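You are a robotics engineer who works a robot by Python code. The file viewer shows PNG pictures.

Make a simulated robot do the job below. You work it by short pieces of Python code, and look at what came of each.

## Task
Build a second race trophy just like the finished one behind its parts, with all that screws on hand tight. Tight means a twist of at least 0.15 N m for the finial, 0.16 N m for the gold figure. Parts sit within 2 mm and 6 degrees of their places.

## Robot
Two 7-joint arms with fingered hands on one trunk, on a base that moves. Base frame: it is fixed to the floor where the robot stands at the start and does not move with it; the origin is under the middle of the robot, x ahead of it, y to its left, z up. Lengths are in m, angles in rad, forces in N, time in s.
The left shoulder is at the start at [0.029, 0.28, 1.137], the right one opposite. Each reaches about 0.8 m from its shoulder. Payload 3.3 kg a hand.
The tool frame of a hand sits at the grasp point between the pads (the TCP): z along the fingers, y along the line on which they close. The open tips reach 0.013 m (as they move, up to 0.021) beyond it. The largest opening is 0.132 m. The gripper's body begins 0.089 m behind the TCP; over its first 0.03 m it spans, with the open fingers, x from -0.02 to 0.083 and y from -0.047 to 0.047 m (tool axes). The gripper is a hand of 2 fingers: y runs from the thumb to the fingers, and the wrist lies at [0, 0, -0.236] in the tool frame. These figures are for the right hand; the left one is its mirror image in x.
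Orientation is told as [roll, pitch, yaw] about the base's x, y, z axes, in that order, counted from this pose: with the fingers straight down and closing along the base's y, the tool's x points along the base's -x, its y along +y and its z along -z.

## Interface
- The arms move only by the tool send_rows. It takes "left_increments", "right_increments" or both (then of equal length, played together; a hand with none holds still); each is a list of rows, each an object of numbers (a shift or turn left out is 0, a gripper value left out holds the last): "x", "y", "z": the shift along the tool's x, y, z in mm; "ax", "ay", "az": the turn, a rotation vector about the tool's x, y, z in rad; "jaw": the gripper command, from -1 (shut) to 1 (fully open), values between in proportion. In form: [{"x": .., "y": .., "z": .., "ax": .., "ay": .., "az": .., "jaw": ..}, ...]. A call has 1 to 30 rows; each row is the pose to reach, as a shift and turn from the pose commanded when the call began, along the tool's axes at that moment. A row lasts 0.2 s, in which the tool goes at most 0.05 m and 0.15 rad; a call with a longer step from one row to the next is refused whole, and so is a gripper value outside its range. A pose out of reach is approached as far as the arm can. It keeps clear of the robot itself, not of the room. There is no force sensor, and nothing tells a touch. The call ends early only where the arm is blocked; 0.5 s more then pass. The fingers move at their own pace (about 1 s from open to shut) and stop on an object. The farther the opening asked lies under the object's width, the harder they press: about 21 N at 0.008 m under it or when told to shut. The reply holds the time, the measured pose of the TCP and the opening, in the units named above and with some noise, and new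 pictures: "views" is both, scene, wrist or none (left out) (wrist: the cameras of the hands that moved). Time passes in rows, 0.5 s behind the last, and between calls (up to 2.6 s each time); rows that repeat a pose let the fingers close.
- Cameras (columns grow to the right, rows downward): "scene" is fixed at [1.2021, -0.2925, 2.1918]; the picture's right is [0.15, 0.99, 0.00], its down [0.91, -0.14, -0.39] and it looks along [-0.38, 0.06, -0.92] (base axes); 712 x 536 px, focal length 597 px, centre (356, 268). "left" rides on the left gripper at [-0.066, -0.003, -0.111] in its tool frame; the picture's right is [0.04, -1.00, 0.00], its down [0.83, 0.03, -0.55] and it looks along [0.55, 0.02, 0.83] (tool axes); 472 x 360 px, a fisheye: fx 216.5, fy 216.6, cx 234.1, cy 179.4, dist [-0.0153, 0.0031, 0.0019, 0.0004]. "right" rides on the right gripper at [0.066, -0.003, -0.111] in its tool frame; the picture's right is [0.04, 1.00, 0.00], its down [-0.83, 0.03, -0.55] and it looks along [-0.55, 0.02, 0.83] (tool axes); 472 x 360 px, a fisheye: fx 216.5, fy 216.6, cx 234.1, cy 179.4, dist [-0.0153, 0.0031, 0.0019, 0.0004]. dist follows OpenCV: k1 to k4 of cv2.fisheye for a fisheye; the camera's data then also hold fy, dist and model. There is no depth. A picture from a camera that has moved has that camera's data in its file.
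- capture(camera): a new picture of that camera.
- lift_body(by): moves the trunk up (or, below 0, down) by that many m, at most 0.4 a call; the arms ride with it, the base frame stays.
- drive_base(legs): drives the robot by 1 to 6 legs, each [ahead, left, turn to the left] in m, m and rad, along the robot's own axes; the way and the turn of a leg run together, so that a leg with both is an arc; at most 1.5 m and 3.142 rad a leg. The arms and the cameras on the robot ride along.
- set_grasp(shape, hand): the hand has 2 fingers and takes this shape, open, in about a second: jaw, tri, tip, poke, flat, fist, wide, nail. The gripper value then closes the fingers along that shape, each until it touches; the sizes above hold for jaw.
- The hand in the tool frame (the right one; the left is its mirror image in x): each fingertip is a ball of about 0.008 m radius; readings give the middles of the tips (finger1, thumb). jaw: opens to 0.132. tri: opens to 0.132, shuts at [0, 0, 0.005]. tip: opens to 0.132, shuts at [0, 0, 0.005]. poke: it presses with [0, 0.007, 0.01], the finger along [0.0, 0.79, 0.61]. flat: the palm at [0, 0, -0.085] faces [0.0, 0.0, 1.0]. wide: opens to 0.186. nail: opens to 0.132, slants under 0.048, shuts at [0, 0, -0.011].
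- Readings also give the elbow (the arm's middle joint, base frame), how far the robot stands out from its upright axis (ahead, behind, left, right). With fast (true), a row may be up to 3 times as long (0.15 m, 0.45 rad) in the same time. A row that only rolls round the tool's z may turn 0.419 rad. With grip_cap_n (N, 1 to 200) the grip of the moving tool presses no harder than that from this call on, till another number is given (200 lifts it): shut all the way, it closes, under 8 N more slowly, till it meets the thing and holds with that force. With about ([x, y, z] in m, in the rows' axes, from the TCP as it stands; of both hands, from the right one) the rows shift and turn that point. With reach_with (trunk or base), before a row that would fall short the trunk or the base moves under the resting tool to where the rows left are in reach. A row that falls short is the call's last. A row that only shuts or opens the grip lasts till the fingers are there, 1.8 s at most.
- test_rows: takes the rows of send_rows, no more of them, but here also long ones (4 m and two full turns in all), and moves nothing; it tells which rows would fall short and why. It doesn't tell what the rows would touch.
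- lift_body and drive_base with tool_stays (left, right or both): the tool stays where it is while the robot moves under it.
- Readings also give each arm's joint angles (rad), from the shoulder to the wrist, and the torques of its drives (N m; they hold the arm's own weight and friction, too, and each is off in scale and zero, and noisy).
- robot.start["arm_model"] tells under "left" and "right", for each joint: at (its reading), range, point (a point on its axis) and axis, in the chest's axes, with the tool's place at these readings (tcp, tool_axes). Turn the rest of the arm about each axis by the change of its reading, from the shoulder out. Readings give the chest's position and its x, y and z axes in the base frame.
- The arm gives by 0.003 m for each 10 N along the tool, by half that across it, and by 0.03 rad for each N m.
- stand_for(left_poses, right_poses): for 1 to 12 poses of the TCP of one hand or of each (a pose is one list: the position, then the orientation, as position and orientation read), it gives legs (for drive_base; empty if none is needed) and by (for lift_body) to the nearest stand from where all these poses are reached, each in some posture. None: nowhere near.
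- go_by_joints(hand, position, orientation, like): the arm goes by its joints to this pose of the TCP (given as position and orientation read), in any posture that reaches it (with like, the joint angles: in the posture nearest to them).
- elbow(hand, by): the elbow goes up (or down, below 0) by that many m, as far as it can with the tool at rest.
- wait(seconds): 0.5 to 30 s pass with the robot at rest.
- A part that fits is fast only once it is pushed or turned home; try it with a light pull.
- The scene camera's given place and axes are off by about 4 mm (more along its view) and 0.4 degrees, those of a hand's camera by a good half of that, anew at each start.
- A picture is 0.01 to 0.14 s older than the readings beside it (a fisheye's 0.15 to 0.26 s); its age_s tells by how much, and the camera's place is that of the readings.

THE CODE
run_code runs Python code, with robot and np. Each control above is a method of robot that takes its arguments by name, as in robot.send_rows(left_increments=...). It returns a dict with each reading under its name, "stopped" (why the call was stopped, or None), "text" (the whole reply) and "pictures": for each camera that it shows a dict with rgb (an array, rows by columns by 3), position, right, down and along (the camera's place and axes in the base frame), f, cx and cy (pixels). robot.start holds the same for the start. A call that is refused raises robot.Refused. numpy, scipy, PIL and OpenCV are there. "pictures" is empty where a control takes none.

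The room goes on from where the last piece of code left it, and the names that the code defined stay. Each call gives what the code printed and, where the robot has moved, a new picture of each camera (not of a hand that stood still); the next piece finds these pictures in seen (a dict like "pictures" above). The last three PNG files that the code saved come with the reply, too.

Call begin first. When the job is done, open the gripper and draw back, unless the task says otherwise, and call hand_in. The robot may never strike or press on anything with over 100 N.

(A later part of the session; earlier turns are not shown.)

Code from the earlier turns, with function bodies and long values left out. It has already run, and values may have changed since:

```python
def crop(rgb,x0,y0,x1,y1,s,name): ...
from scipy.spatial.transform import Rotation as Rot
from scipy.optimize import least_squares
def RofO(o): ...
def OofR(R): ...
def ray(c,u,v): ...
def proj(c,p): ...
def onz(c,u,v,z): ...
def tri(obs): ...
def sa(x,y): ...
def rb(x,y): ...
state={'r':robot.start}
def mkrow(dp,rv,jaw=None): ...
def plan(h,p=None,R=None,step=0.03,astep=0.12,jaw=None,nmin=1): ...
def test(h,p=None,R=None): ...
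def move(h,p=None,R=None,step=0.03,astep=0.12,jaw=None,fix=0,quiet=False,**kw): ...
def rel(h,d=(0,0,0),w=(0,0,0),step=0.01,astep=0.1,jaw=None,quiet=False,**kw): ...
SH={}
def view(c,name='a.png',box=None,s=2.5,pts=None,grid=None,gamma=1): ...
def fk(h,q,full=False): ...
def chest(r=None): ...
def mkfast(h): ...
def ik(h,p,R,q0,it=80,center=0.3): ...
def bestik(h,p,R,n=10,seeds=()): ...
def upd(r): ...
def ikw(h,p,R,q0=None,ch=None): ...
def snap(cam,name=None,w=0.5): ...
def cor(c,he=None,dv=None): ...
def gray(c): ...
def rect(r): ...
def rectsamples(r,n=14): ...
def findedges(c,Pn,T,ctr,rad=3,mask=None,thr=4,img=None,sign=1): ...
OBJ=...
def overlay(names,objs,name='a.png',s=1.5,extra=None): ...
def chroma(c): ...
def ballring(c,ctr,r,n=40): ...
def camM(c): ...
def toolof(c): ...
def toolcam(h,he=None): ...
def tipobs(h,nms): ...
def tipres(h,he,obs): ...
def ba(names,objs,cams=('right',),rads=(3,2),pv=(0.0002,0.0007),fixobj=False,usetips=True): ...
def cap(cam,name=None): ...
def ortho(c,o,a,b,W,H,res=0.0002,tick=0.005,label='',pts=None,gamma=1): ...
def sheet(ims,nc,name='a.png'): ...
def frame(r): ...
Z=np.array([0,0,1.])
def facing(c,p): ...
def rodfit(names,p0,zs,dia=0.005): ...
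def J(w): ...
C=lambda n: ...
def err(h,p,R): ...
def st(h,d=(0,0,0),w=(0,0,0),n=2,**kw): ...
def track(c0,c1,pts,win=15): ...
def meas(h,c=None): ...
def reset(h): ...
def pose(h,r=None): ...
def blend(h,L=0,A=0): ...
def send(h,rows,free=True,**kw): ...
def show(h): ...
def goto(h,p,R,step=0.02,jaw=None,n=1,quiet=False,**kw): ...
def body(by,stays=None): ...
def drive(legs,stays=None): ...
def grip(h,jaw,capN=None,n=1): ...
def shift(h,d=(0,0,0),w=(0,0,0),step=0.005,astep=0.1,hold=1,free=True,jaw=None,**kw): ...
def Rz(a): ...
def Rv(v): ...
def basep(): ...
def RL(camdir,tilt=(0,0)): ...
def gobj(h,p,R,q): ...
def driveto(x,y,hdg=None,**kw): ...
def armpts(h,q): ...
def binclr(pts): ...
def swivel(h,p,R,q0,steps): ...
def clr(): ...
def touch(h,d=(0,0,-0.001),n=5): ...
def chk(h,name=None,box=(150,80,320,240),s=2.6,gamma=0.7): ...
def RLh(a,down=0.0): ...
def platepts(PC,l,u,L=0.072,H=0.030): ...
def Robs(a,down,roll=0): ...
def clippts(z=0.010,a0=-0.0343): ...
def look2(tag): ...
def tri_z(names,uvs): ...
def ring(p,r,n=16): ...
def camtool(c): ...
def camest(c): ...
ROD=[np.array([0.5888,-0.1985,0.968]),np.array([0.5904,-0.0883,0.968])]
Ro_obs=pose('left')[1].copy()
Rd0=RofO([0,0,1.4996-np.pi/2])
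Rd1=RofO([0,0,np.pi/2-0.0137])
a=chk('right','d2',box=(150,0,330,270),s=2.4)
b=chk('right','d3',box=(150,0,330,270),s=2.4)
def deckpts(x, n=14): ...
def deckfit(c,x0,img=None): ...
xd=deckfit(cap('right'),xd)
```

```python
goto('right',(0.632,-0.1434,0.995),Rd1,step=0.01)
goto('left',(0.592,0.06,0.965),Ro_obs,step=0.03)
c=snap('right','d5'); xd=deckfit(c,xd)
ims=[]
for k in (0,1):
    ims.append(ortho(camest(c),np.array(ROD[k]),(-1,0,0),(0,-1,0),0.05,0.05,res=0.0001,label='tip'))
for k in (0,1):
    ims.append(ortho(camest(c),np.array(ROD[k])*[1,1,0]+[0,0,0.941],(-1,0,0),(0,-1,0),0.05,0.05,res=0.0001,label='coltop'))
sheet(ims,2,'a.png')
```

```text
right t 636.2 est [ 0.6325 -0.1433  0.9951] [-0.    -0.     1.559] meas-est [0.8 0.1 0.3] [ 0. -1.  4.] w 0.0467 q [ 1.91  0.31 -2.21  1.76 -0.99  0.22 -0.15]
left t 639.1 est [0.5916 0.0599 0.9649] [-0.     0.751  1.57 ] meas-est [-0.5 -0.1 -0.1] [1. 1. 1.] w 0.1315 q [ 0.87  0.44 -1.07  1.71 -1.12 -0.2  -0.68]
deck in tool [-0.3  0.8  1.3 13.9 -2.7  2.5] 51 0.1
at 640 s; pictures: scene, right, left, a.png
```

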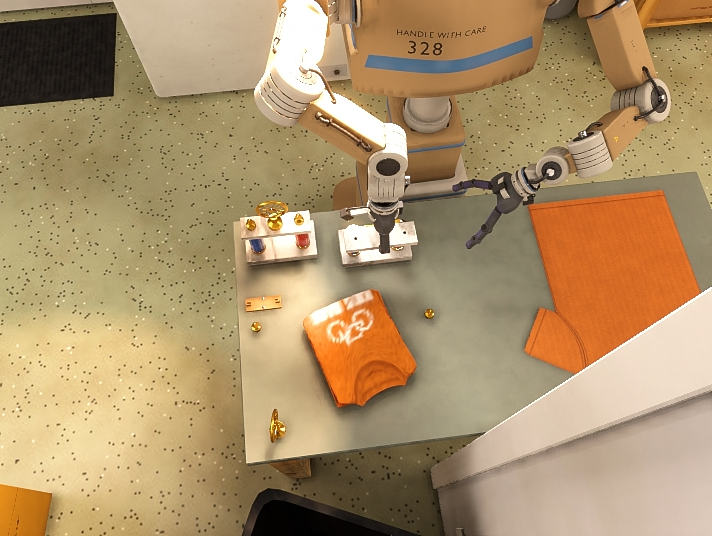

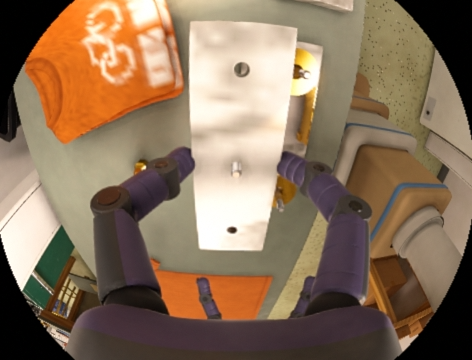

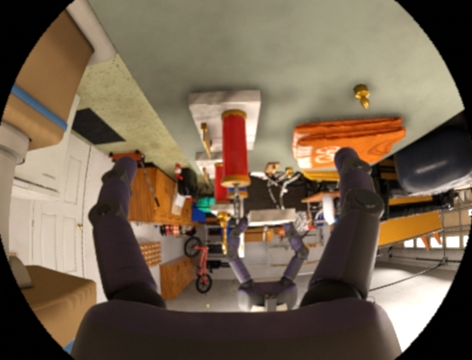

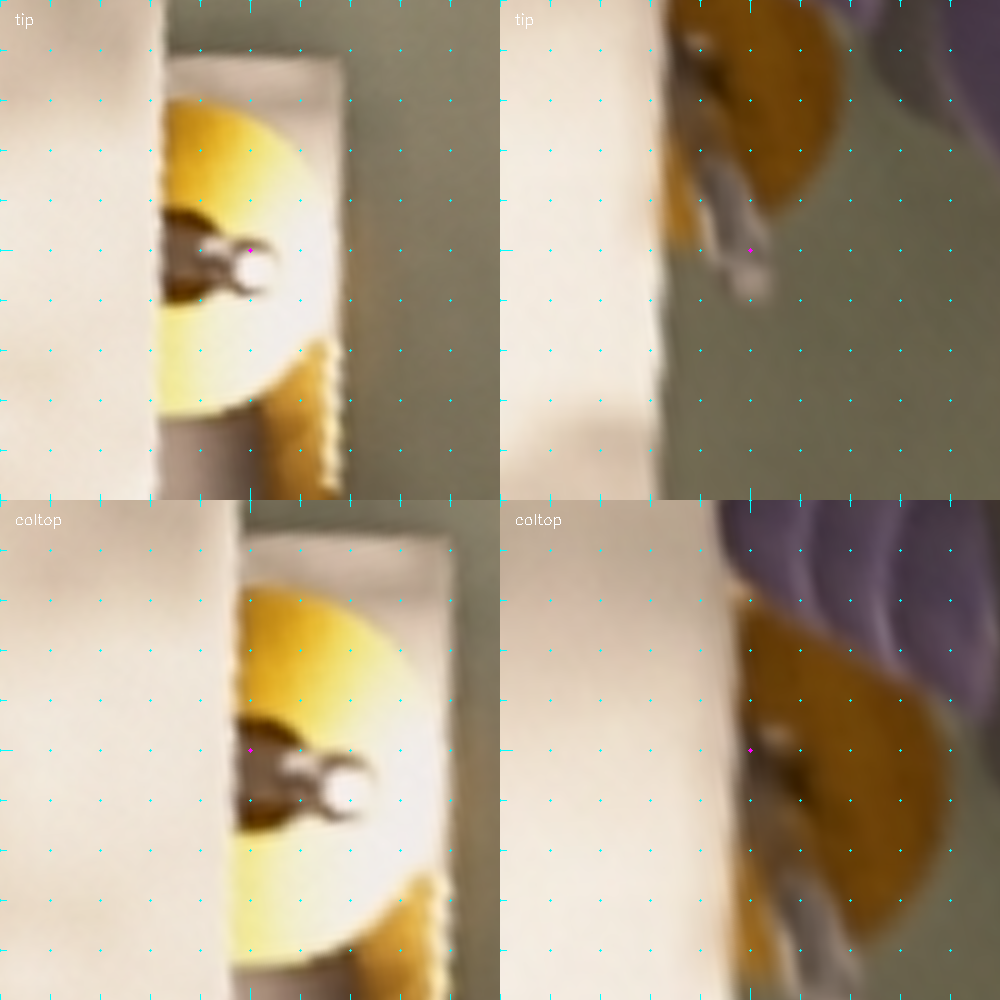

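```python
p,R=pose('right')
shift('right',np.array([0.5907,-0.1419,0.995])-p,step=0.006)
shift('right',(0,0,-0.007),step=0.004)
def deckview(name=None):
    global xd
    c=snap('right',name); xd=deckfit(c,xd); ct=camtool(c); Rk=Rot.from_rotvec(xd[3:]).as_matrix()
    p,R=pose('right'); tipz=p[2]-0.9693
    ims=[]
    for s in (1,-1):
        h=xd[:3]+Rk@np.array([s*0.0552,0,0]); h2=h+Rk@np.array([0,0,max(tipz-xd[2],-0.02)])
        ims.append(ortho(ct,h2,(0,1,0),(1,0,0),0.03,0.03,res=0.00007,label='tip plane',gamma=1.2))
    cl=[camest(cap('left')) for i in range(2)]
    ims.append(ortho(cl,np.array(ROD[1])+[0,0.0,0],(1,0,0),(0,0,1),0.075,0.075,res=0.000175,gamma=0.8))
    sheet(ims,3,'a.png'); show('right')
deckview('d6')
```

```text
deck in tool [-0.3  0.6  1.5  6.8 -3.4  2.5] 51 0.11
right t 643.4 est [ 0.5902 -0.1419  0.9881] [-0.001 -0.001  1.561] meas-est [-0.3  0.  -0.2] [ 1. -0.  3.] w 0.0465 q [ 1.9   0.35 -2.18  1.96 -1.    0.1  -0.01]
at 643 s; pictures: scene, right, a.png
```

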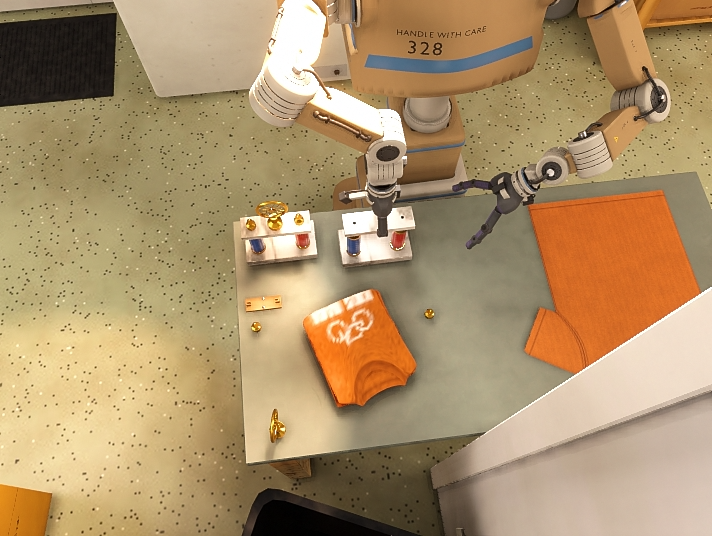

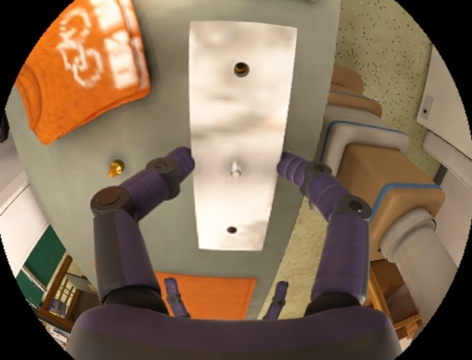

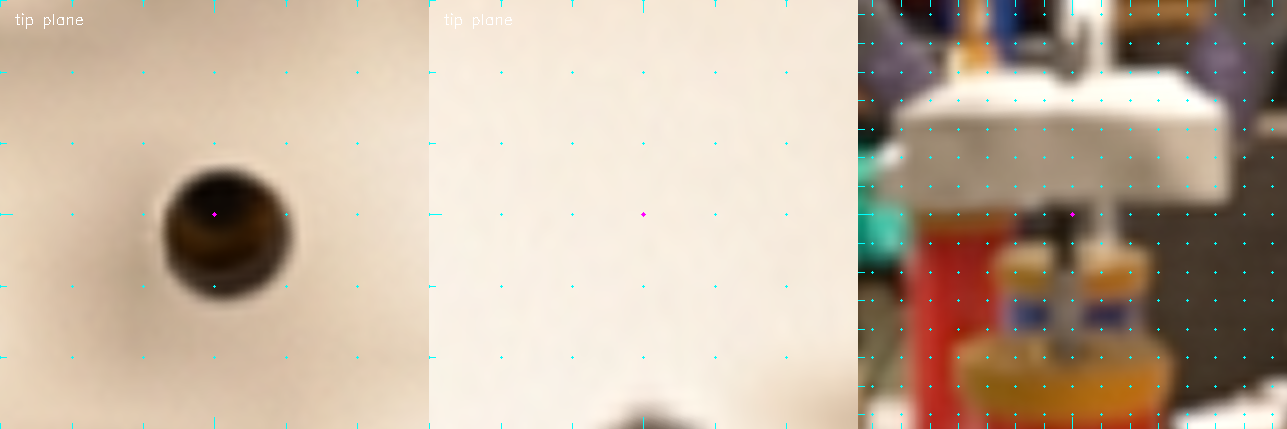

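```python
def holeview(n=3,z=None):
    cs=[camtool(cap('right')) for i in range(n)]; Rk=Rot.from_rotvec(xd[3:]).as_matrix(); p,R=pose('right'); tipz=p[2]-0.9693
    h=xd[:3]+Rk@np.array([0.0552,0,0]); h2=h+Rk@np.array([0,0,max(tipz-xd[2],-0.02)])
    return ortho(cs,h2,(0,1,0),(1,0,0),0.016,0.016,res=0.00004,tick=0.001,gamma=0.45)
a=holeview()
shift('right',(0,-0.0015,0)); upd(robot.wait(seconds=0.5)); b=holeview()
sheet([a,b],2,'a.png'); show('right')
```

```text
right t 644.6 est [ 0.5901 -0.1435  0.9882] [-0.001 -0.001  1.561] meas-est [-0.3 -0.4  0.6] [ 0. -1.  1.] w 0.0465 q [ 1.9   0.35 -2.18  1.96 -1.    0.1  -0.02]
at 645 s; pictures: scene, a.png
```

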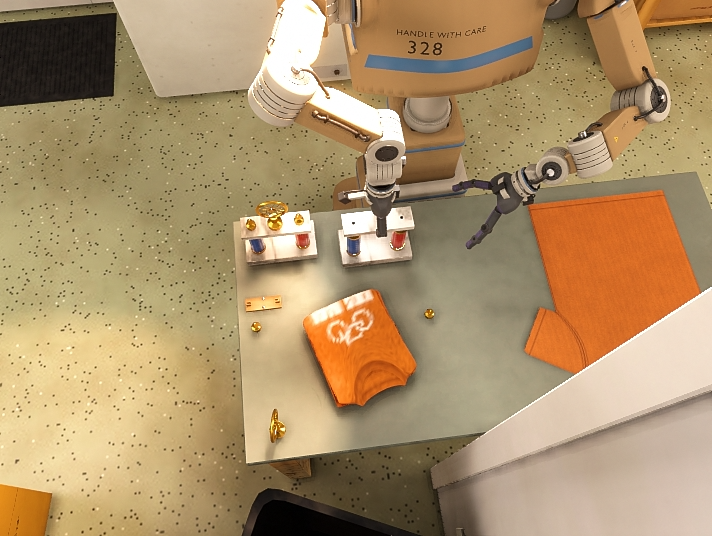

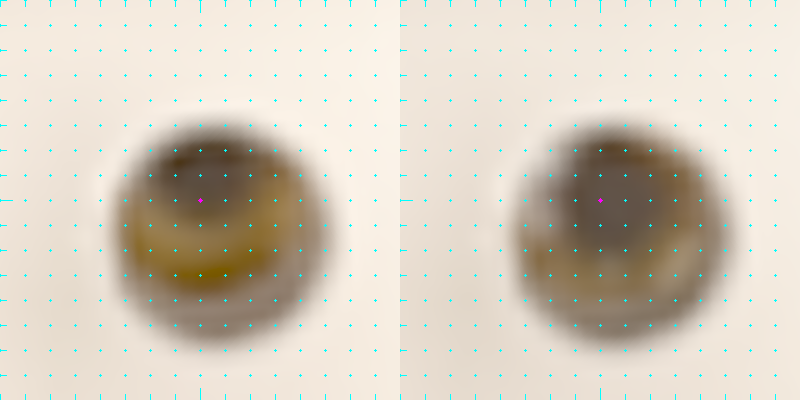

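```python
shift('right',(0,0,0),w=(0,0,-0.006))
touch('right',(0,0,-0.0015),7)
deckview('d7')
```

```text
[ 0.5902 -0.1437  0.9867] [ 0.1 -0.1  0.2] [[0.0002, 0.0323, 0.0051], [0.0006, -0.0309, 0.0054]] [12.4, 0.0, 5.13, -0.72, 0.01, 0.1, -0.13]
[ 0.5902 -0.1437  0.9852] [ 0.1  0.2 -0.1] [[0.0002, 0.0323, 0.0051], [0.0006, -0.0309, 0.0054]] [12.61, -0.01, 5.18, -0.71, 0.02, -0.09, -0.08]
[ 0.5902 -0.1437  0.9837] [0.5 0.1 0.4] [[0.0002, 0.0323, 0.0051], [0.0006, -0.0309, 0.0054]] [12.64, 0.18, 5.09, -0.42, 0.0, -0.07, -0.07]
[ 0.5902 -0.1437  0.9822] [0.1 0.4 0.2] [[0.0002, 0.0323, 0.0051], [0.0006, -0.0309, 0.0054]] [12.59, 0.03, 5.17, -0.77, 0.02, -0.03, -0.1]
[ 0.5902 -0.1437  0.9807] [-0.1  0.2 -0.9] [[0.0002, 0.0323, 0.0051], [0.0006, -0.0309, 0.0054]] [12.7, 0.08, 5.16, -0.81, 0.01, -0.05, -0.1]
[ 0.5902 -0.1437  0.9792] [ 0.9  0.2 -0.2] [[0.0002, 0.0323, 0.0051], [0.0006, -0.0309, 0.0054]] [12.62, 0.03, 5.18, -0.61, 0.04, -0.05, -0.1]
[ 0.5902 -0.1437  0.9777] [ 1.  -0.3  0.2] [[0.0002, 0.0323, 0.0051], [0.0006, -0.0309, 0.0054]] [12.62, 0.19, 5.28, -0.61, 0.03, -0.07, -0.11]
deck in tool [-0.3  0.6  1.5  2.6 -0.8  2.2] 51 0.11
right t 649.3 est [ 0.5902 -0.1437  0.9777] [-0.001 -0.     1.555] meas-est [ 1.  -0.3  0.2] [-1.  1. -0.] w 0.0465 q [ 1.87  0.35 -2.19  1.94 -0.99  0.08 -0.02]
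at 649 s; pictures: scene, right, a.png
```

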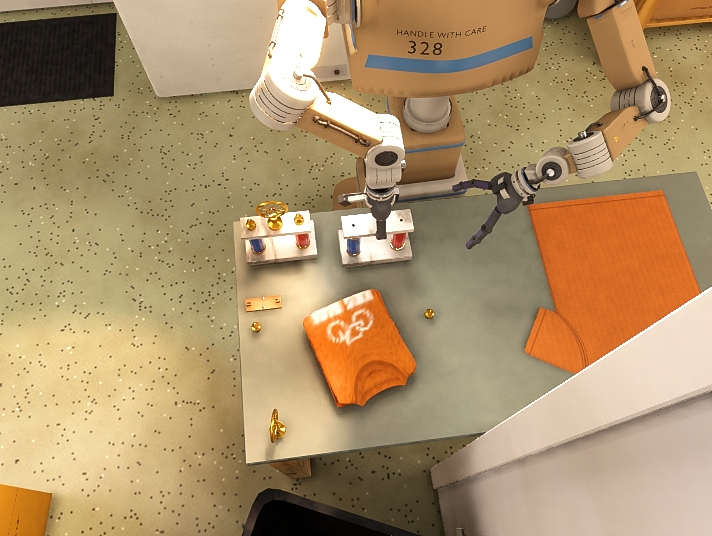

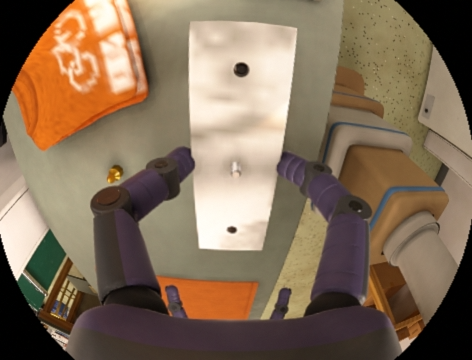

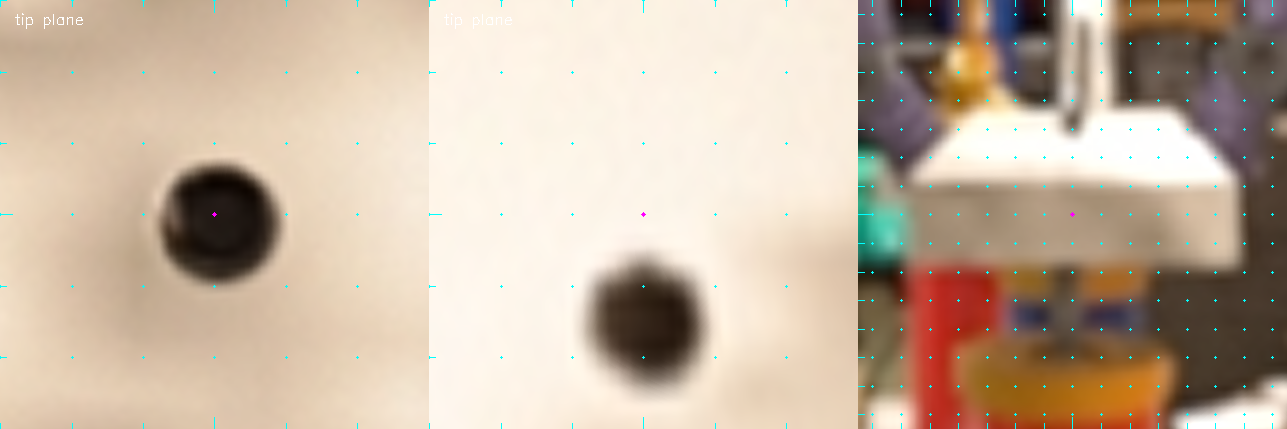

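```python
shift('right',(-0.0005,0,0),free=False)
touch('right',(0,0,-0.003),6)
deckview('d8')
```

```text
[ 0.5897 -0.1437  0.9747] [0.2 0.5 0.4] [[0.0002, 0.0323, 0.0051], [0.0006, -0.0309, 0.0054]] [12.71, 1.06, 5.18, -0.28, 0.01, -0.08, -0.06]
[ 0.5897 -0.1437  0.9717] [-0.3 -0.3  0. ] [[0.0002, 0.0323, 0.0051], [0.0006, -0.0309, 0.0054]] [12.55, -0.01, 5.22, -0.32, -0.04, -0.1, -0.05]
[ 0.5897 -0.1437  0.9687] [-0.1 -0.4 -0.3] [[0.0002, 0.0323, 0.0051], [0.0006, -0.0309, 0.0054]] [13.0, 0.19, 5.08, -0.48, 0.04, -0.08, -0.07]
[ 0.5897 -0.1437  0.9657] [-0.1  1.2 -0.1] [[0.0002, 0.0323, 0.0051], [0.0006, -0.0309, 0.0054]] [12.64, 0.29, 5.26, -0.34, -0.01, -0.11, -0.06]
[ 0.5897 -0.1437  0.9627] [0.8 0.6 0.1] [[0.0002, 0.0323, 0.0051], [0.0006, -0.0309, 0.0054]] [13.0, 0.17, 5.27, -0.46, 0.04, -0.09, -0.11]
[ 0.5897 -0.1437  0.9597] [-0.2  1.  -0.1] [[0.0002, 0.0323, 0.0051], [0.0006, -0.0309, 0.0054]] [12.77, 0.26, 5.15, -0.1, -0.02, -0.08, -0.04]
deck in tool [-0.4  0.6  1.3  1.7  1.3  2.9] 51 0.11
right t 654.1 est [ 0.5897 -0.1437  0.9597] [-0.001 -0.     1.555] meas-est [-0.2  1.  -0.1] [-1. -0. -1.] w 0.0465 q [ 1.82  0.34 -2.21  1.92 -0.98  0.04 -0.03]
at 654 s; pictures: scene, right, a.png
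```

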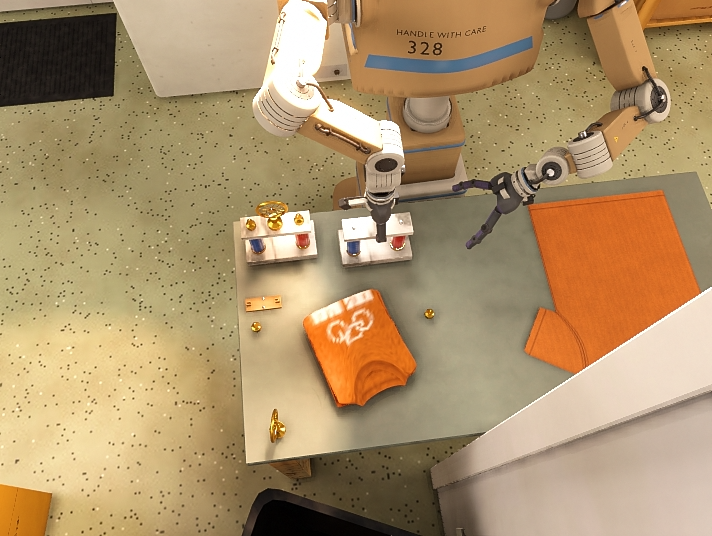

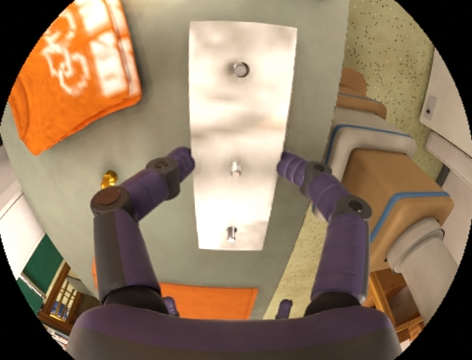

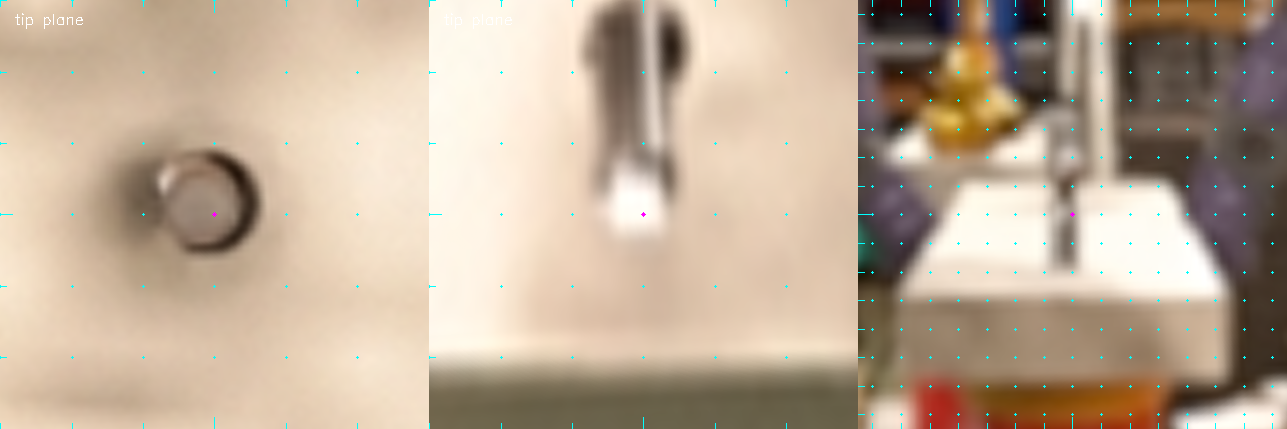

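```python
shift('right',(0.0007,-0.0004,0),free=False)
for i in range(9):
    touch('right',(0,0,-0.001),1)
    if state['r']['right_joint torques'][0]<11.7: break
deckview('d9')
```

```text
[ 0.5904 -0.1441  0.9587] [-0.1 -0.3  0.2] [[0.0002, 0.0323, 0.0051], [0.0006, -0.0309, 0.0054]] [12.75, 0.07, 5.07, -0.59, 0.03, -0.07, -0.1]
[ 0.5904 -0.1441  0.9577] [-0.5  0.2  0.2] [[0.0002, 0.0323, 0.0051], [0.0006, -0.0309, 0.0054]] [12.37, 0.19, 4.73, -0.27, 0.04, -0.01, -0.1]
[ 0.5904 -0.1441  0.9567] [-0.4  0.3  1.1] [[0.0002, 0.0323, 0.0051], [0.0006, -0.0309, 0.0054]] [12.34, 0.31, 4.66, -0.42, 0.28, -0.02, -0.06]
[ 0.5904 -0.1441  0.9557] [-0.3  0.3  1.9] [[0.0006, 0.0302, 0.0044], [0.0006, -0.0309, 0.0054]] [11.31, 0.05, 4.47, -0.84, 0.32, -0.15, -0.12]
deck in tool [-0.6  0.9 -0.4 -2.  12.5  6.1] 50 0.16
right t 657.3 est [ 0.5904 -0.1441  0.9557] [-0.001 -0.     1.555] meas-est [-0.3  0.3  1.8] [-1.  0. -0.] w 0.0466 q [ 1.83  0.33 -2.22  1.9  -0.96  0.05 -0.04]
at 657 s; pictures: scene, a.png
```

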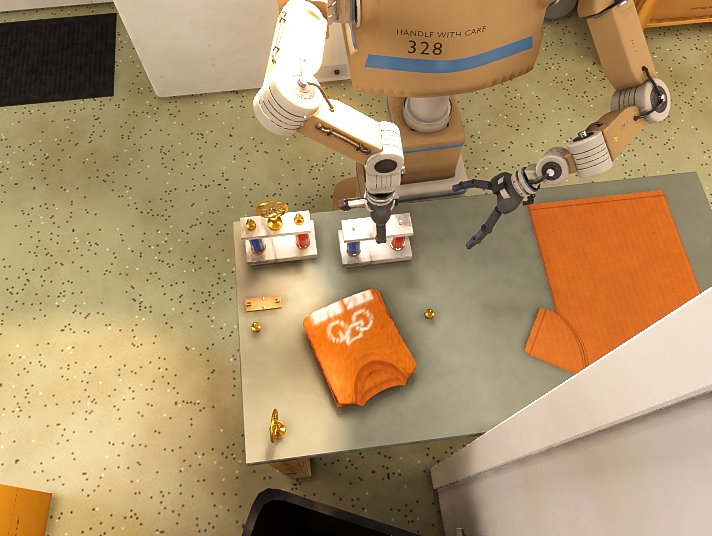

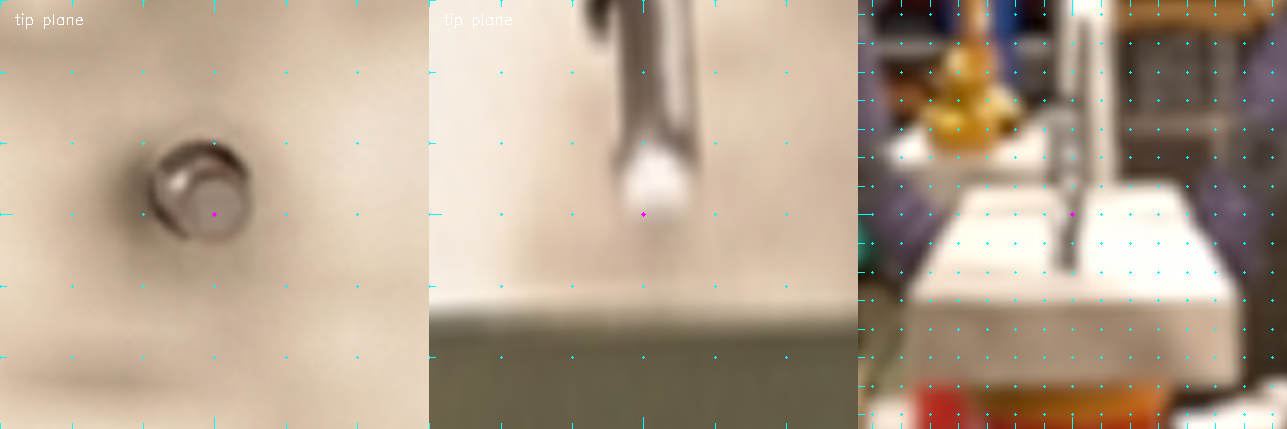

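```python
shift('right',(-0.0005,0,0.0018),free=False)
grip('right',J(0.075),n=2)
shift('right',(0,0,0.05),step=0.01)
c=snap('right','d10'); show('right')
OBJ['deck2']=np.array([0.59,-0.1435,0.957,-0.0137,0.0525,0.1606])
im=ortho(c,OBJ['deck2'][:3],(0,1,0),(-1,0,0),0.2,0.08,res=0.00017,pts=list(rect(OBJ['deck2'])))
sheet([im],1,'a.png')
```

```text
width 0.0756 [[0.0004, 0.0457, 0.005], [-0.0001, -0.0458, 0.0048]]
right t 661.1 est [ 0.59   -0.1441  1.0073] [-0.001 -0.     1.555] meas-est [ 0.2  0.1 -0.7] [-1.  1. -0.] w 0.0757 q [ 1.95  0.36 -2.16  1.98 -1.03  0.15  0.  ]
at 661 s; pictures: scene, right, a.png
```

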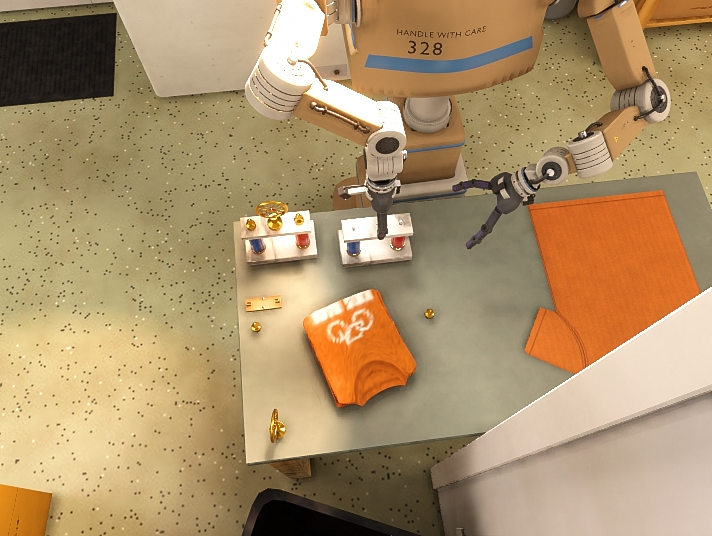

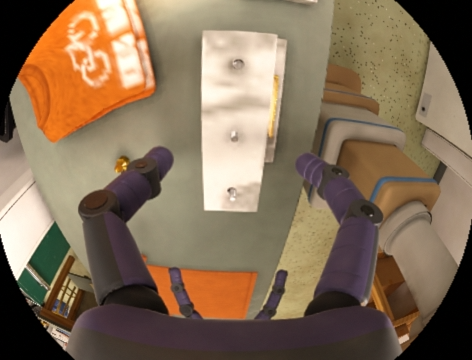

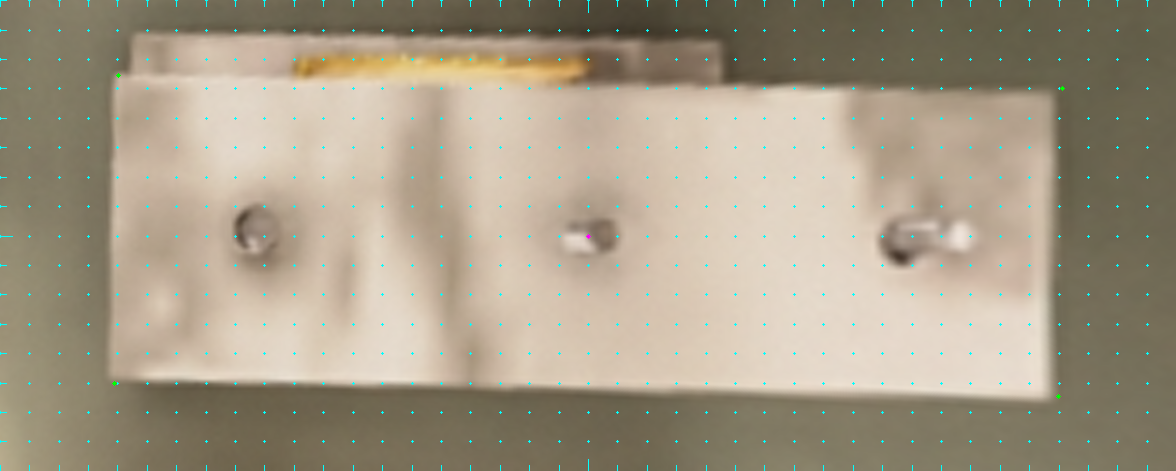

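```python
cp,cR=chest(); bp,_=basep(); print(cp,bp)
R0=RofO([0,0,0])
for P_ in [(0.778,-0.046,0.835),(0.749,-0.4525,0.835)]:
  for bx,by,cz in [(0.28,P_[1]+0.2,1.32),(0.28,P_[1]+0.28,1.32),(0.28,P_[1]+0.2,1.26),(0.28,P_[1]+0.28,1.26),(0.28,P_[1]+0.28,1.2),(0.28,P_[1]+0.36,1.26)]:
    ch=(np.array([bx+cp[0]-bp[0],by,cz]),cR)
    q,e,m,el=ikw('right',P_,R0,q0=[1.4,0.1,-1.9,0.8,-1.1,0.1,0.9],ch=ch); print(P_,bx,round(by,3),cz,np.round(q,2),round(e,4),round(m,2),np.round(el,3))
```

```text
[0.2457 0.0494 1.3245] [0.243  0.0513 0.    ]
(0.778, -0.046, 0.835) 0.28 0.154 1.32 [ 1.28 -0.14 -2.57  0.35 -0.76  0.72  0.98] 0.0231 0.0 [ 0.567 -0.067  1.215]
(0.778, -0.046, 0.835) 0.28 0.234 1.32 [ 1.29  0.04 -2.41  0.37 -0.87  0.61  0.69] 0.0 0.15 [ 0.574 -0.037  1.218]
(0.778, -0.046, 0.835) 0.28 0.154 1.26 [ 1.42 -0.03 -2.09  0.49 -1.16  0.36  0.64] 0.0 0.3 [ 0.585 -0.091  1.201]
(0.778, -0.046, 0.835) 0.28 0.234 1.26 [ 1.41  0.2  -1.95  0.59 -1.2   0.24  0.47] 0.0 0.27 [ 0.586 -0.075  1.203]
(0.778, -0.046, 0.835) 0.28 0.234 1.2 [ 1.59  0.29 -2.03  0.87 -1.23  0.3   0.63] 0.0 0.24 [ 0.587 -0.101  1.194]
(0.778, -0.046, 0.835) 0.28 0.314 1.26 [ 1.41  0.29 -2.04  0.47 -1.16  0.37  0.3 ] 0.0 0.3 [ 0.581 -0.023  1.2  ]
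(0.749, -0.4525, 0.835) 0.28 -0.253 1.32 [ 1.25  0.04 -1.82  0.52 -1.15  0.06  0.54] 0.0 0.31 [ 0.575 -0.514  1.22 ]
(0.749, -0.4525, 0.835) 0.28 -0.172 1.32 [ 1.25  0.26 -1.77  0.66 -1.15  0.02  0.43] 0.0 0.32 [ 0.572 -0.499  1.223]
(0.749, -0.4525, 0.835) 0.28 -0.253 1.26 [ 1.44  0.17 -1.92  0.91 -1.19  0.12  0.8 ] 0.0 0.28 [ 0.588 -0.552  1.212]
(0.749, -0.4525, 0.835) 0.28 -0.172 1.26 [ 1.44  0.37 -1.91  0.99 -1.18  0.1   0.66] 0.0 0.29 [ 0.578 -0.531  1.214]
(0.749, -0.4525, 0.835) 0.28 -0.172 1.2 [ 1.63  0.41 -2.    1.17 -1.21  0.2   0.78] 0.0 0.26 [ 0.578 -0.543  1.204]
(0.749, -0.4525, 0.835) 0.28 -0.093 1.26 [ 1.43  0.51 -1.88  0.91 -1.18  0.13  0.45] 0.0 0.29 [ 0.564 -0.489  1.213]
at 661 s; pictures: none, as the robot has not moved
```

```python
move('left',(0.58,0.26,1.14),Ro_obs,step=0.04)
move('right',(0.66,-0.14,1.10),R0,step=0.03,astep=0.14,jaw=J(0.06))
driveto(0.275,0.19,0)
body(-0.065)
F1=np.array([0.778,-0.046,0.8215])
goto('right',F1+[0,0,0.075],R0,step=0.03); snap('right','fa0')
goto('right',F1+[-0.03,0,0.03],RofO([0,-0.45,0]),step=0.02); snap('right','fa1')
ims=[ortho(SH[n],F1+[0,0,0.022],facing(SH[n],F1),Z,0.06,0.07,res=0.00012,label=n) for n in ('fa0','fa1')]
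sheet(ims,2,'a.png')
```

```text
left t 663.1 est [0.5793 0.2592 1.1402] [-0.001  0.752  1.569] meas-est [-0.3 -0.3  0.1] [1. 1. 1.] w 0.1315 q [ 1.37  1.12 -1.07  2.04 -1.25  0.49 -0.5 ]
right t 666.6 est [ 0.6596 -0.1396  1.0999] [-0.001  0.002 -0.   ] meas-est [-0.1  0.1 -0. ] [-1.  3. -1.] w 0.0598 q [ 2.06  0.3  -2.04  1.6  -1.24  0.45  1.26]
base [0.2693, 0.186, 0.002] chest [0.2761, 0.1851, 1.3256]
chest [0.277, 0.1882, 1.2587]
right t 672.9 est [ 0.778  -0.0458  0.896 ] [ 0.001 -0.001 -0.001] meas-est [-0.   0.3 -0.7] [ 2. -2. -1.] w 0.0601 q [ 1.64  0.17 -2.11  0.88 -1.17  0.37  0.78]
right t 676.2 est [ 0.7478 -0.0463  0.8515] [ 0.    -0.45  -0.001] meas-est [-0.4 -0.5  0.1] [ 0. -0. -2.] w 0.0601 q [ 1.56  0.52 -2.07  1.72 -0.87 -0.51  1.13]
at 677 s; pictures: scene, right, left, a.png
```

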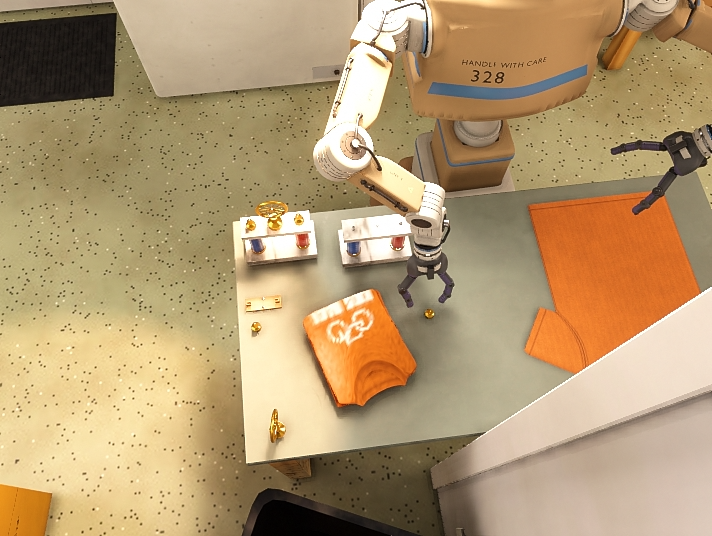

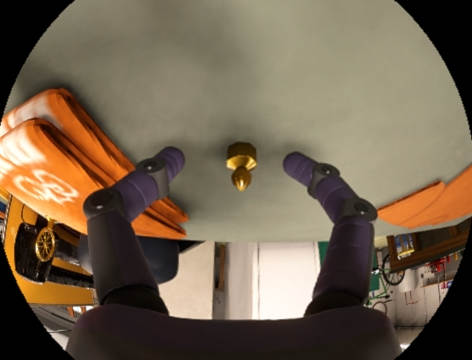

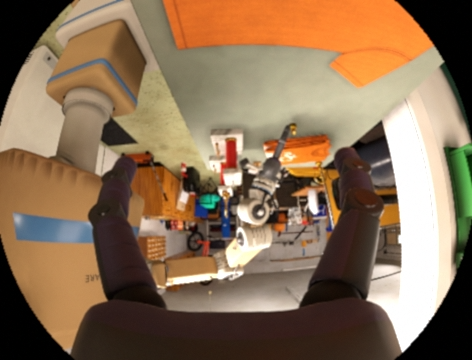

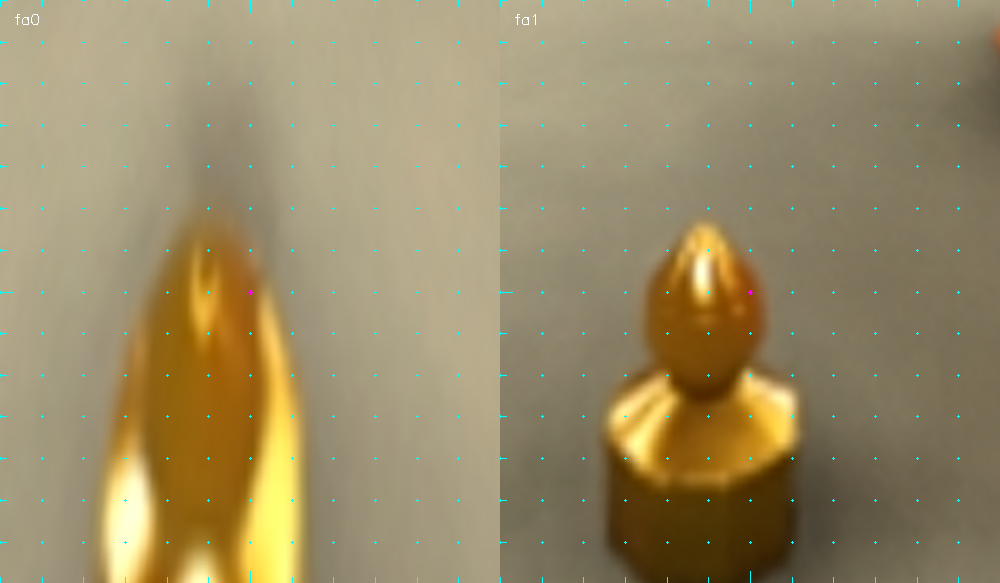

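```python
goto('right',F1+[0.0,0.0056,0.06],R0,step=0.015); snap('right','fa2')
a=view(SH['fa0'],None,(215,85,265,145),10,grid=5); b=view(SH['fa1'],None,(215,135,265,195),10,grid=5); 
uv=proj(C('fa2'),F1+[0,0.0056,0.015]); print(uv, proj(C('fa0'),F1+[0,0.0056,0.015]))
c=view(SH['fa2'],None,(215,int(uv[1])-30,265,int(uv[1])+30),10,grid=5)
sheet([a,b,c],3,'a.png')
```

```text
right t 679.1 est [ 0.778  -0.0403  0.8816] [0. 0. 0.] meas-est [0.1 0.3 0.3] [1. 1. 1.] w 0.0601 q [ 1.61  0.14 -2.1   0.83 -1.18  0.37  0.76]
[234.1322 135.794 ] [240.4457 129.4108]
at 680 s; pictures: scene, right, a.png
```

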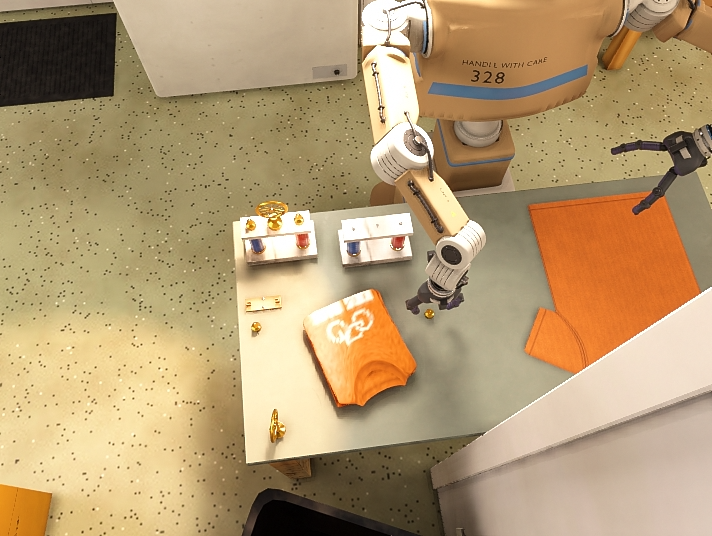

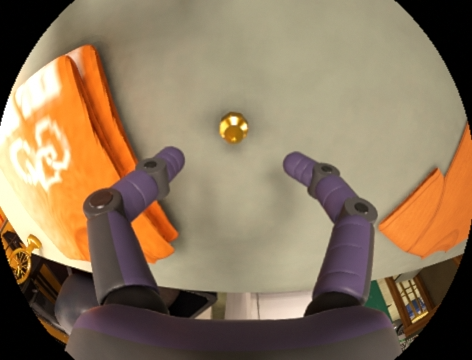

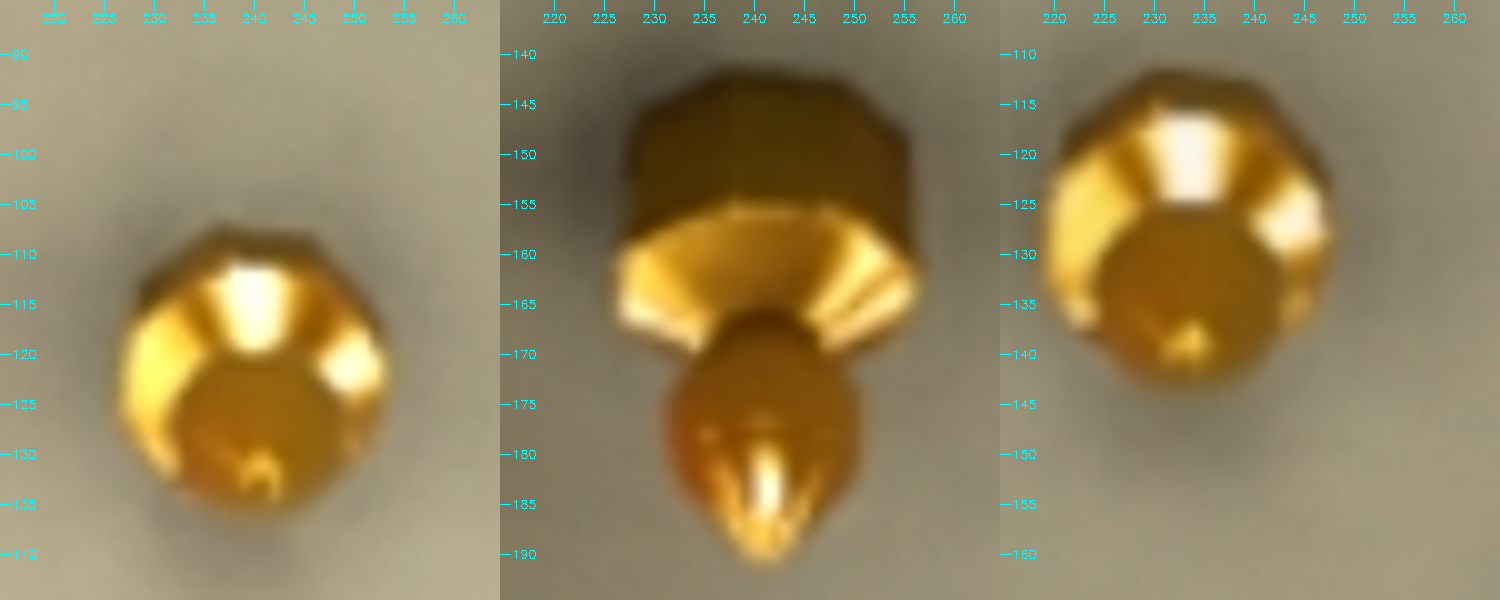

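```python
for n,pts in [('fa1',[(228.5,146),(237.5,141.3),(249,142.7),(255.3,148.5)]),('fa0',[(228.3,113),(236.5,107.2),(246,108.3)]),('fa2',[(220.6,118.5),(229.8,111.5),(240.2,112.8),(247,121.5)])]:
    P_=np.array([onz(C(n),u,v,0.8215) for u,v in pts]); d=np.diff(P_,axis=0); print(n,np.round(P_[:,:2],4).tolist(),np.round(np.linalg.norm(d,axis=1)*1e3,1),np.round(np.degrees(np.arctan2(d[:,1],d[:,0])),1))
print(tri([(C('fa0'),240.5,132.5),(C('fa1'),241.2,189.5),(C('fa2'),233.3,139.5)]))
print(tri([(C('fa0'),240.2,128),(C('fa1'),241,177),(C('fa2'),233.4,134.7)]))
print(tri([(C('fa0'),239.8,123),(C('fa1'),241.2,164),(C('fa2'),233.2,128.5)]))
```

```text
fa1 [[0.7658, -0.0504], [0.7602, -0.0441], [0.7612, -0.0357], [0.7675, -0.0304]] [8.5 8.4 8.3] [132.   83.   39.9]
fa0 [[0.7686, -0.051], [0.763, -0.0441], [0.7636, -0.0359]] [8.9 8.3] [129.2  85.9]
fa2 [[0.7692, -0.0518], [0.7629, -0.0445], [0.7636, -0.0361], [0.7708, -0.0301]] [9.6 8.4 9.4] [130.8  85.1  39.7]
(array([ 0.7743, -0.0409,  0.8526]), array([ 0.1975, -0.1184, -0.5731, -0.0107,  0.3944,  0.1058]))
(array([ 0.7747, -0.0409,  0.8423]), array([ 0.0799,  0.0981, -0.3464,  0.0026,  0.2828, -0.0997]))
(array([ 0.7739, -0.0409,  0.8316]), array([ 0.0909, -0.1488, -0.5171, -0.0046,  0.4624,  0.1321]))
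at 680 s; pictures: none, as the robot has not moved
```

```python
F1=np.array([0.774,-0.0409,0.8215]); Rf=RofO([0,0,-0.087])
goto('right',F1+[0,0,0.05],Rf,step=0.015,jaw=J(0.036))
goto('right',F1+[0,0,0.018],Rf,step=0.01)
def table_touch(h,n=8,d=0.0008,thr=0.9):
    t0=None
    for i in range(n):
        touch(h,(0,0,-d),1); t=state['r'][h+'_joint torques'][0]
        if i==1: t0=t
        if t0 is not None and t<t0-thr: return True
    return False
print(table_touch('right',9))
def fview(name=None,z=-0.0,W=0.06,n=2,gamma=0.8):
    cs=[cap('right',name) for i in range(n)]
    return ortho([camtool(c) for c in cs],(0,0,z),(0,1,0),(1,0,0),W,W,res=W/500,tick=0.002,gamma=gamma)
sheet([fview('fa3',0.0015,0.05),fview(None,0.0125,0.05)],2,'a.png')
```

```text
right t 680.9 est [ 0.774  -0.0408  0.8714] [-0.     0.    -0.087] meas-est [-0.1  0.3 -0.2] [-1.  2.  0.] w 0.0357 q [ 1.58  0.15 -2.08  0.83 -1.18  0.33  0.83]
right t 683.0 est [ 0.7738 -0.0409  0.8395] [-0.     0.    -0.087] meas-est [-0.5  0.1 -0. ] [-2.  2. -0.] w 0.0352 q [ 1.5   0.11 -2.11  0.73 -1.12  0.34  0.81]
[ 0.7738 -0.0409  0.8387] [-0.7  0.1  0.6] [[-0.0005, 0.027, 0.0048], [0.0003, -0.0275, 0.0045]] [14.83, 0.12, 3.06, -1.61, -0.06, 0.03, -0.08]
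[ 0.7738 -0.0409  0.8379] [ 0.7 -0.6 -1.2] [[-0.0005, 0.027, 0.0048], [0.0003, -0.0275, 0.0045]] [14.99, -0.01, 2.99, -1.62, 0.03, -0.03, -0.09]
[ 0.7738 -0.0409  0.8371] [ 0.8 -0.6 -0.2] [[-0.0005, 0.027, 0.0048], [0.0003, -0.0275, 0.0045]] [15.31, 0.64, 3.05, -1.38, -0.05, 0.01, -0.08]
[ 0.7738 -0.0409  0.8363] [ 0.   0.6 -0.3] [[-0.0005, 0.027, 0.0048], [0.0003, -0.0275, 0.0045]] [14.91, -0.1, 2.97, -1.49, 0.04, -0.06, -0.09]
[ 0.7738 -0.0409  0.8355] [ 0.1  0.3 -0.3] [[-0.0005, 0.027, 0.0048], [0.0003, -0.0275, 0.0045]] [14.72, 0.83, 3.17, -1.3, 0.03, -0.05, -0.07]
[ 0.7738 -0.0409  0.8347] [ 0.9 -0.5 -0.4] [[-0.0005, 0.027, 0.0048], [0.0003, -0.0275, 0.0045]] [14.8, -0.26, 2.63, -1.59, -0.03, 0.05, -0.1]
[ 0.7738 -0.0409  0.8339] [ 0.2 -0.7 -0.8] [[-0.0004, 0.0254, 0.0053], [0.0003, -0.0275, 0.0045]] [14.67, 0.46, 2.93, -1.01, -0.11, 0.06, -0.06]
[ 0.7738 -0.0409  0.8331] [-0.5 -0.9  0.8] [[0.0, 0.0264, 0.0052], [-0.0003, -0.0264, 0.0046]] [13.98, 0.08, 2.14, -1.49, 0.06, -0.15, -0.08]
True
at 688 s; pictures: scene, right, a.png
```

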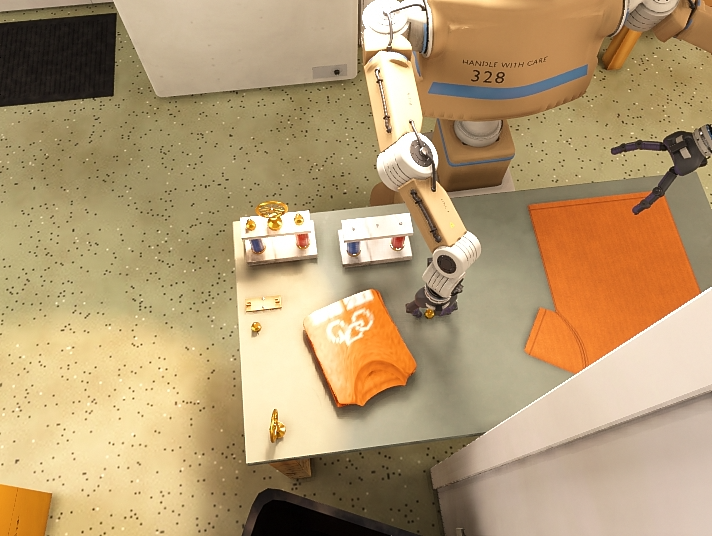

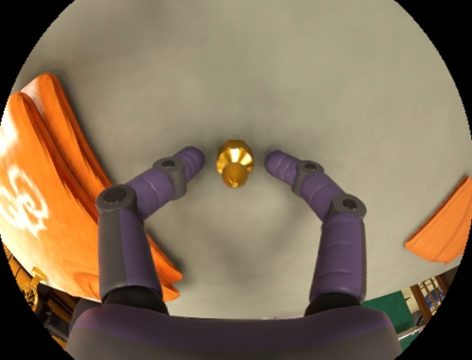

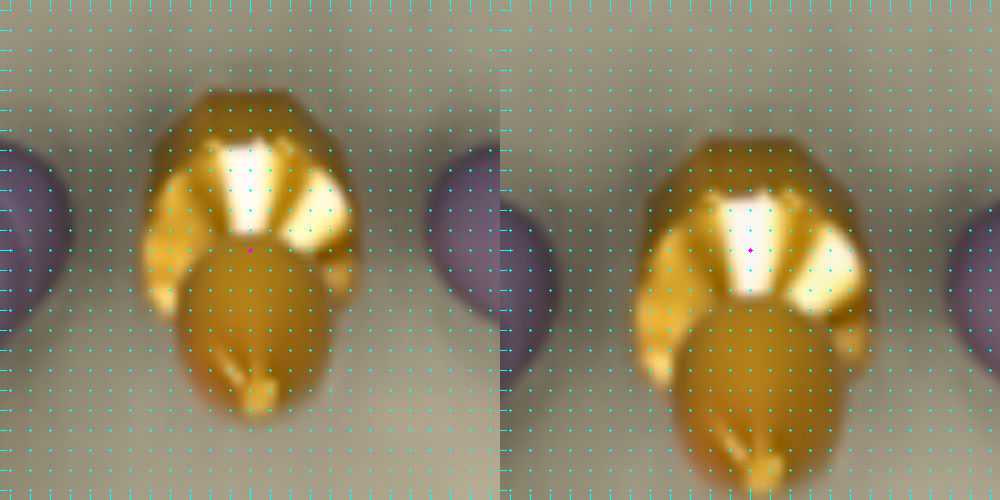

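```python
shift('right',(-0.0006,0,0.002),free=False)
grip('right',-1,capN=6,n=2)
grip('right',-1,capN=9,n=1)
a=fview(None,0.0025,0.05)
shift('right',(0,0,0.02),step=0.004); show('right')
b=fview('fa4',0.0025,0.05)
sheet([a,b],2,'a.png')
```

```text
width 0.0175 [[-0.0005, 0.0173, 0.0055], [-0.0013, -0.0157, 0.0036]]
width 0.0176 [[-0.0005, 0.0173, 0.0055], [-0.0013, -0.0157, 0.0036]]
right t 691.4 est [ 0.7734 -0.0408  0.8552] [-0.001  0.001 -0.087] meas-est [0.5 0.4 0.5] [-1.  2. -0.] w 0.0176 q [ 1.54  0.13 -2.08  0.78 -1.16  0.33  0.82]
at 691 s; pictures: scene, right, a.png
```

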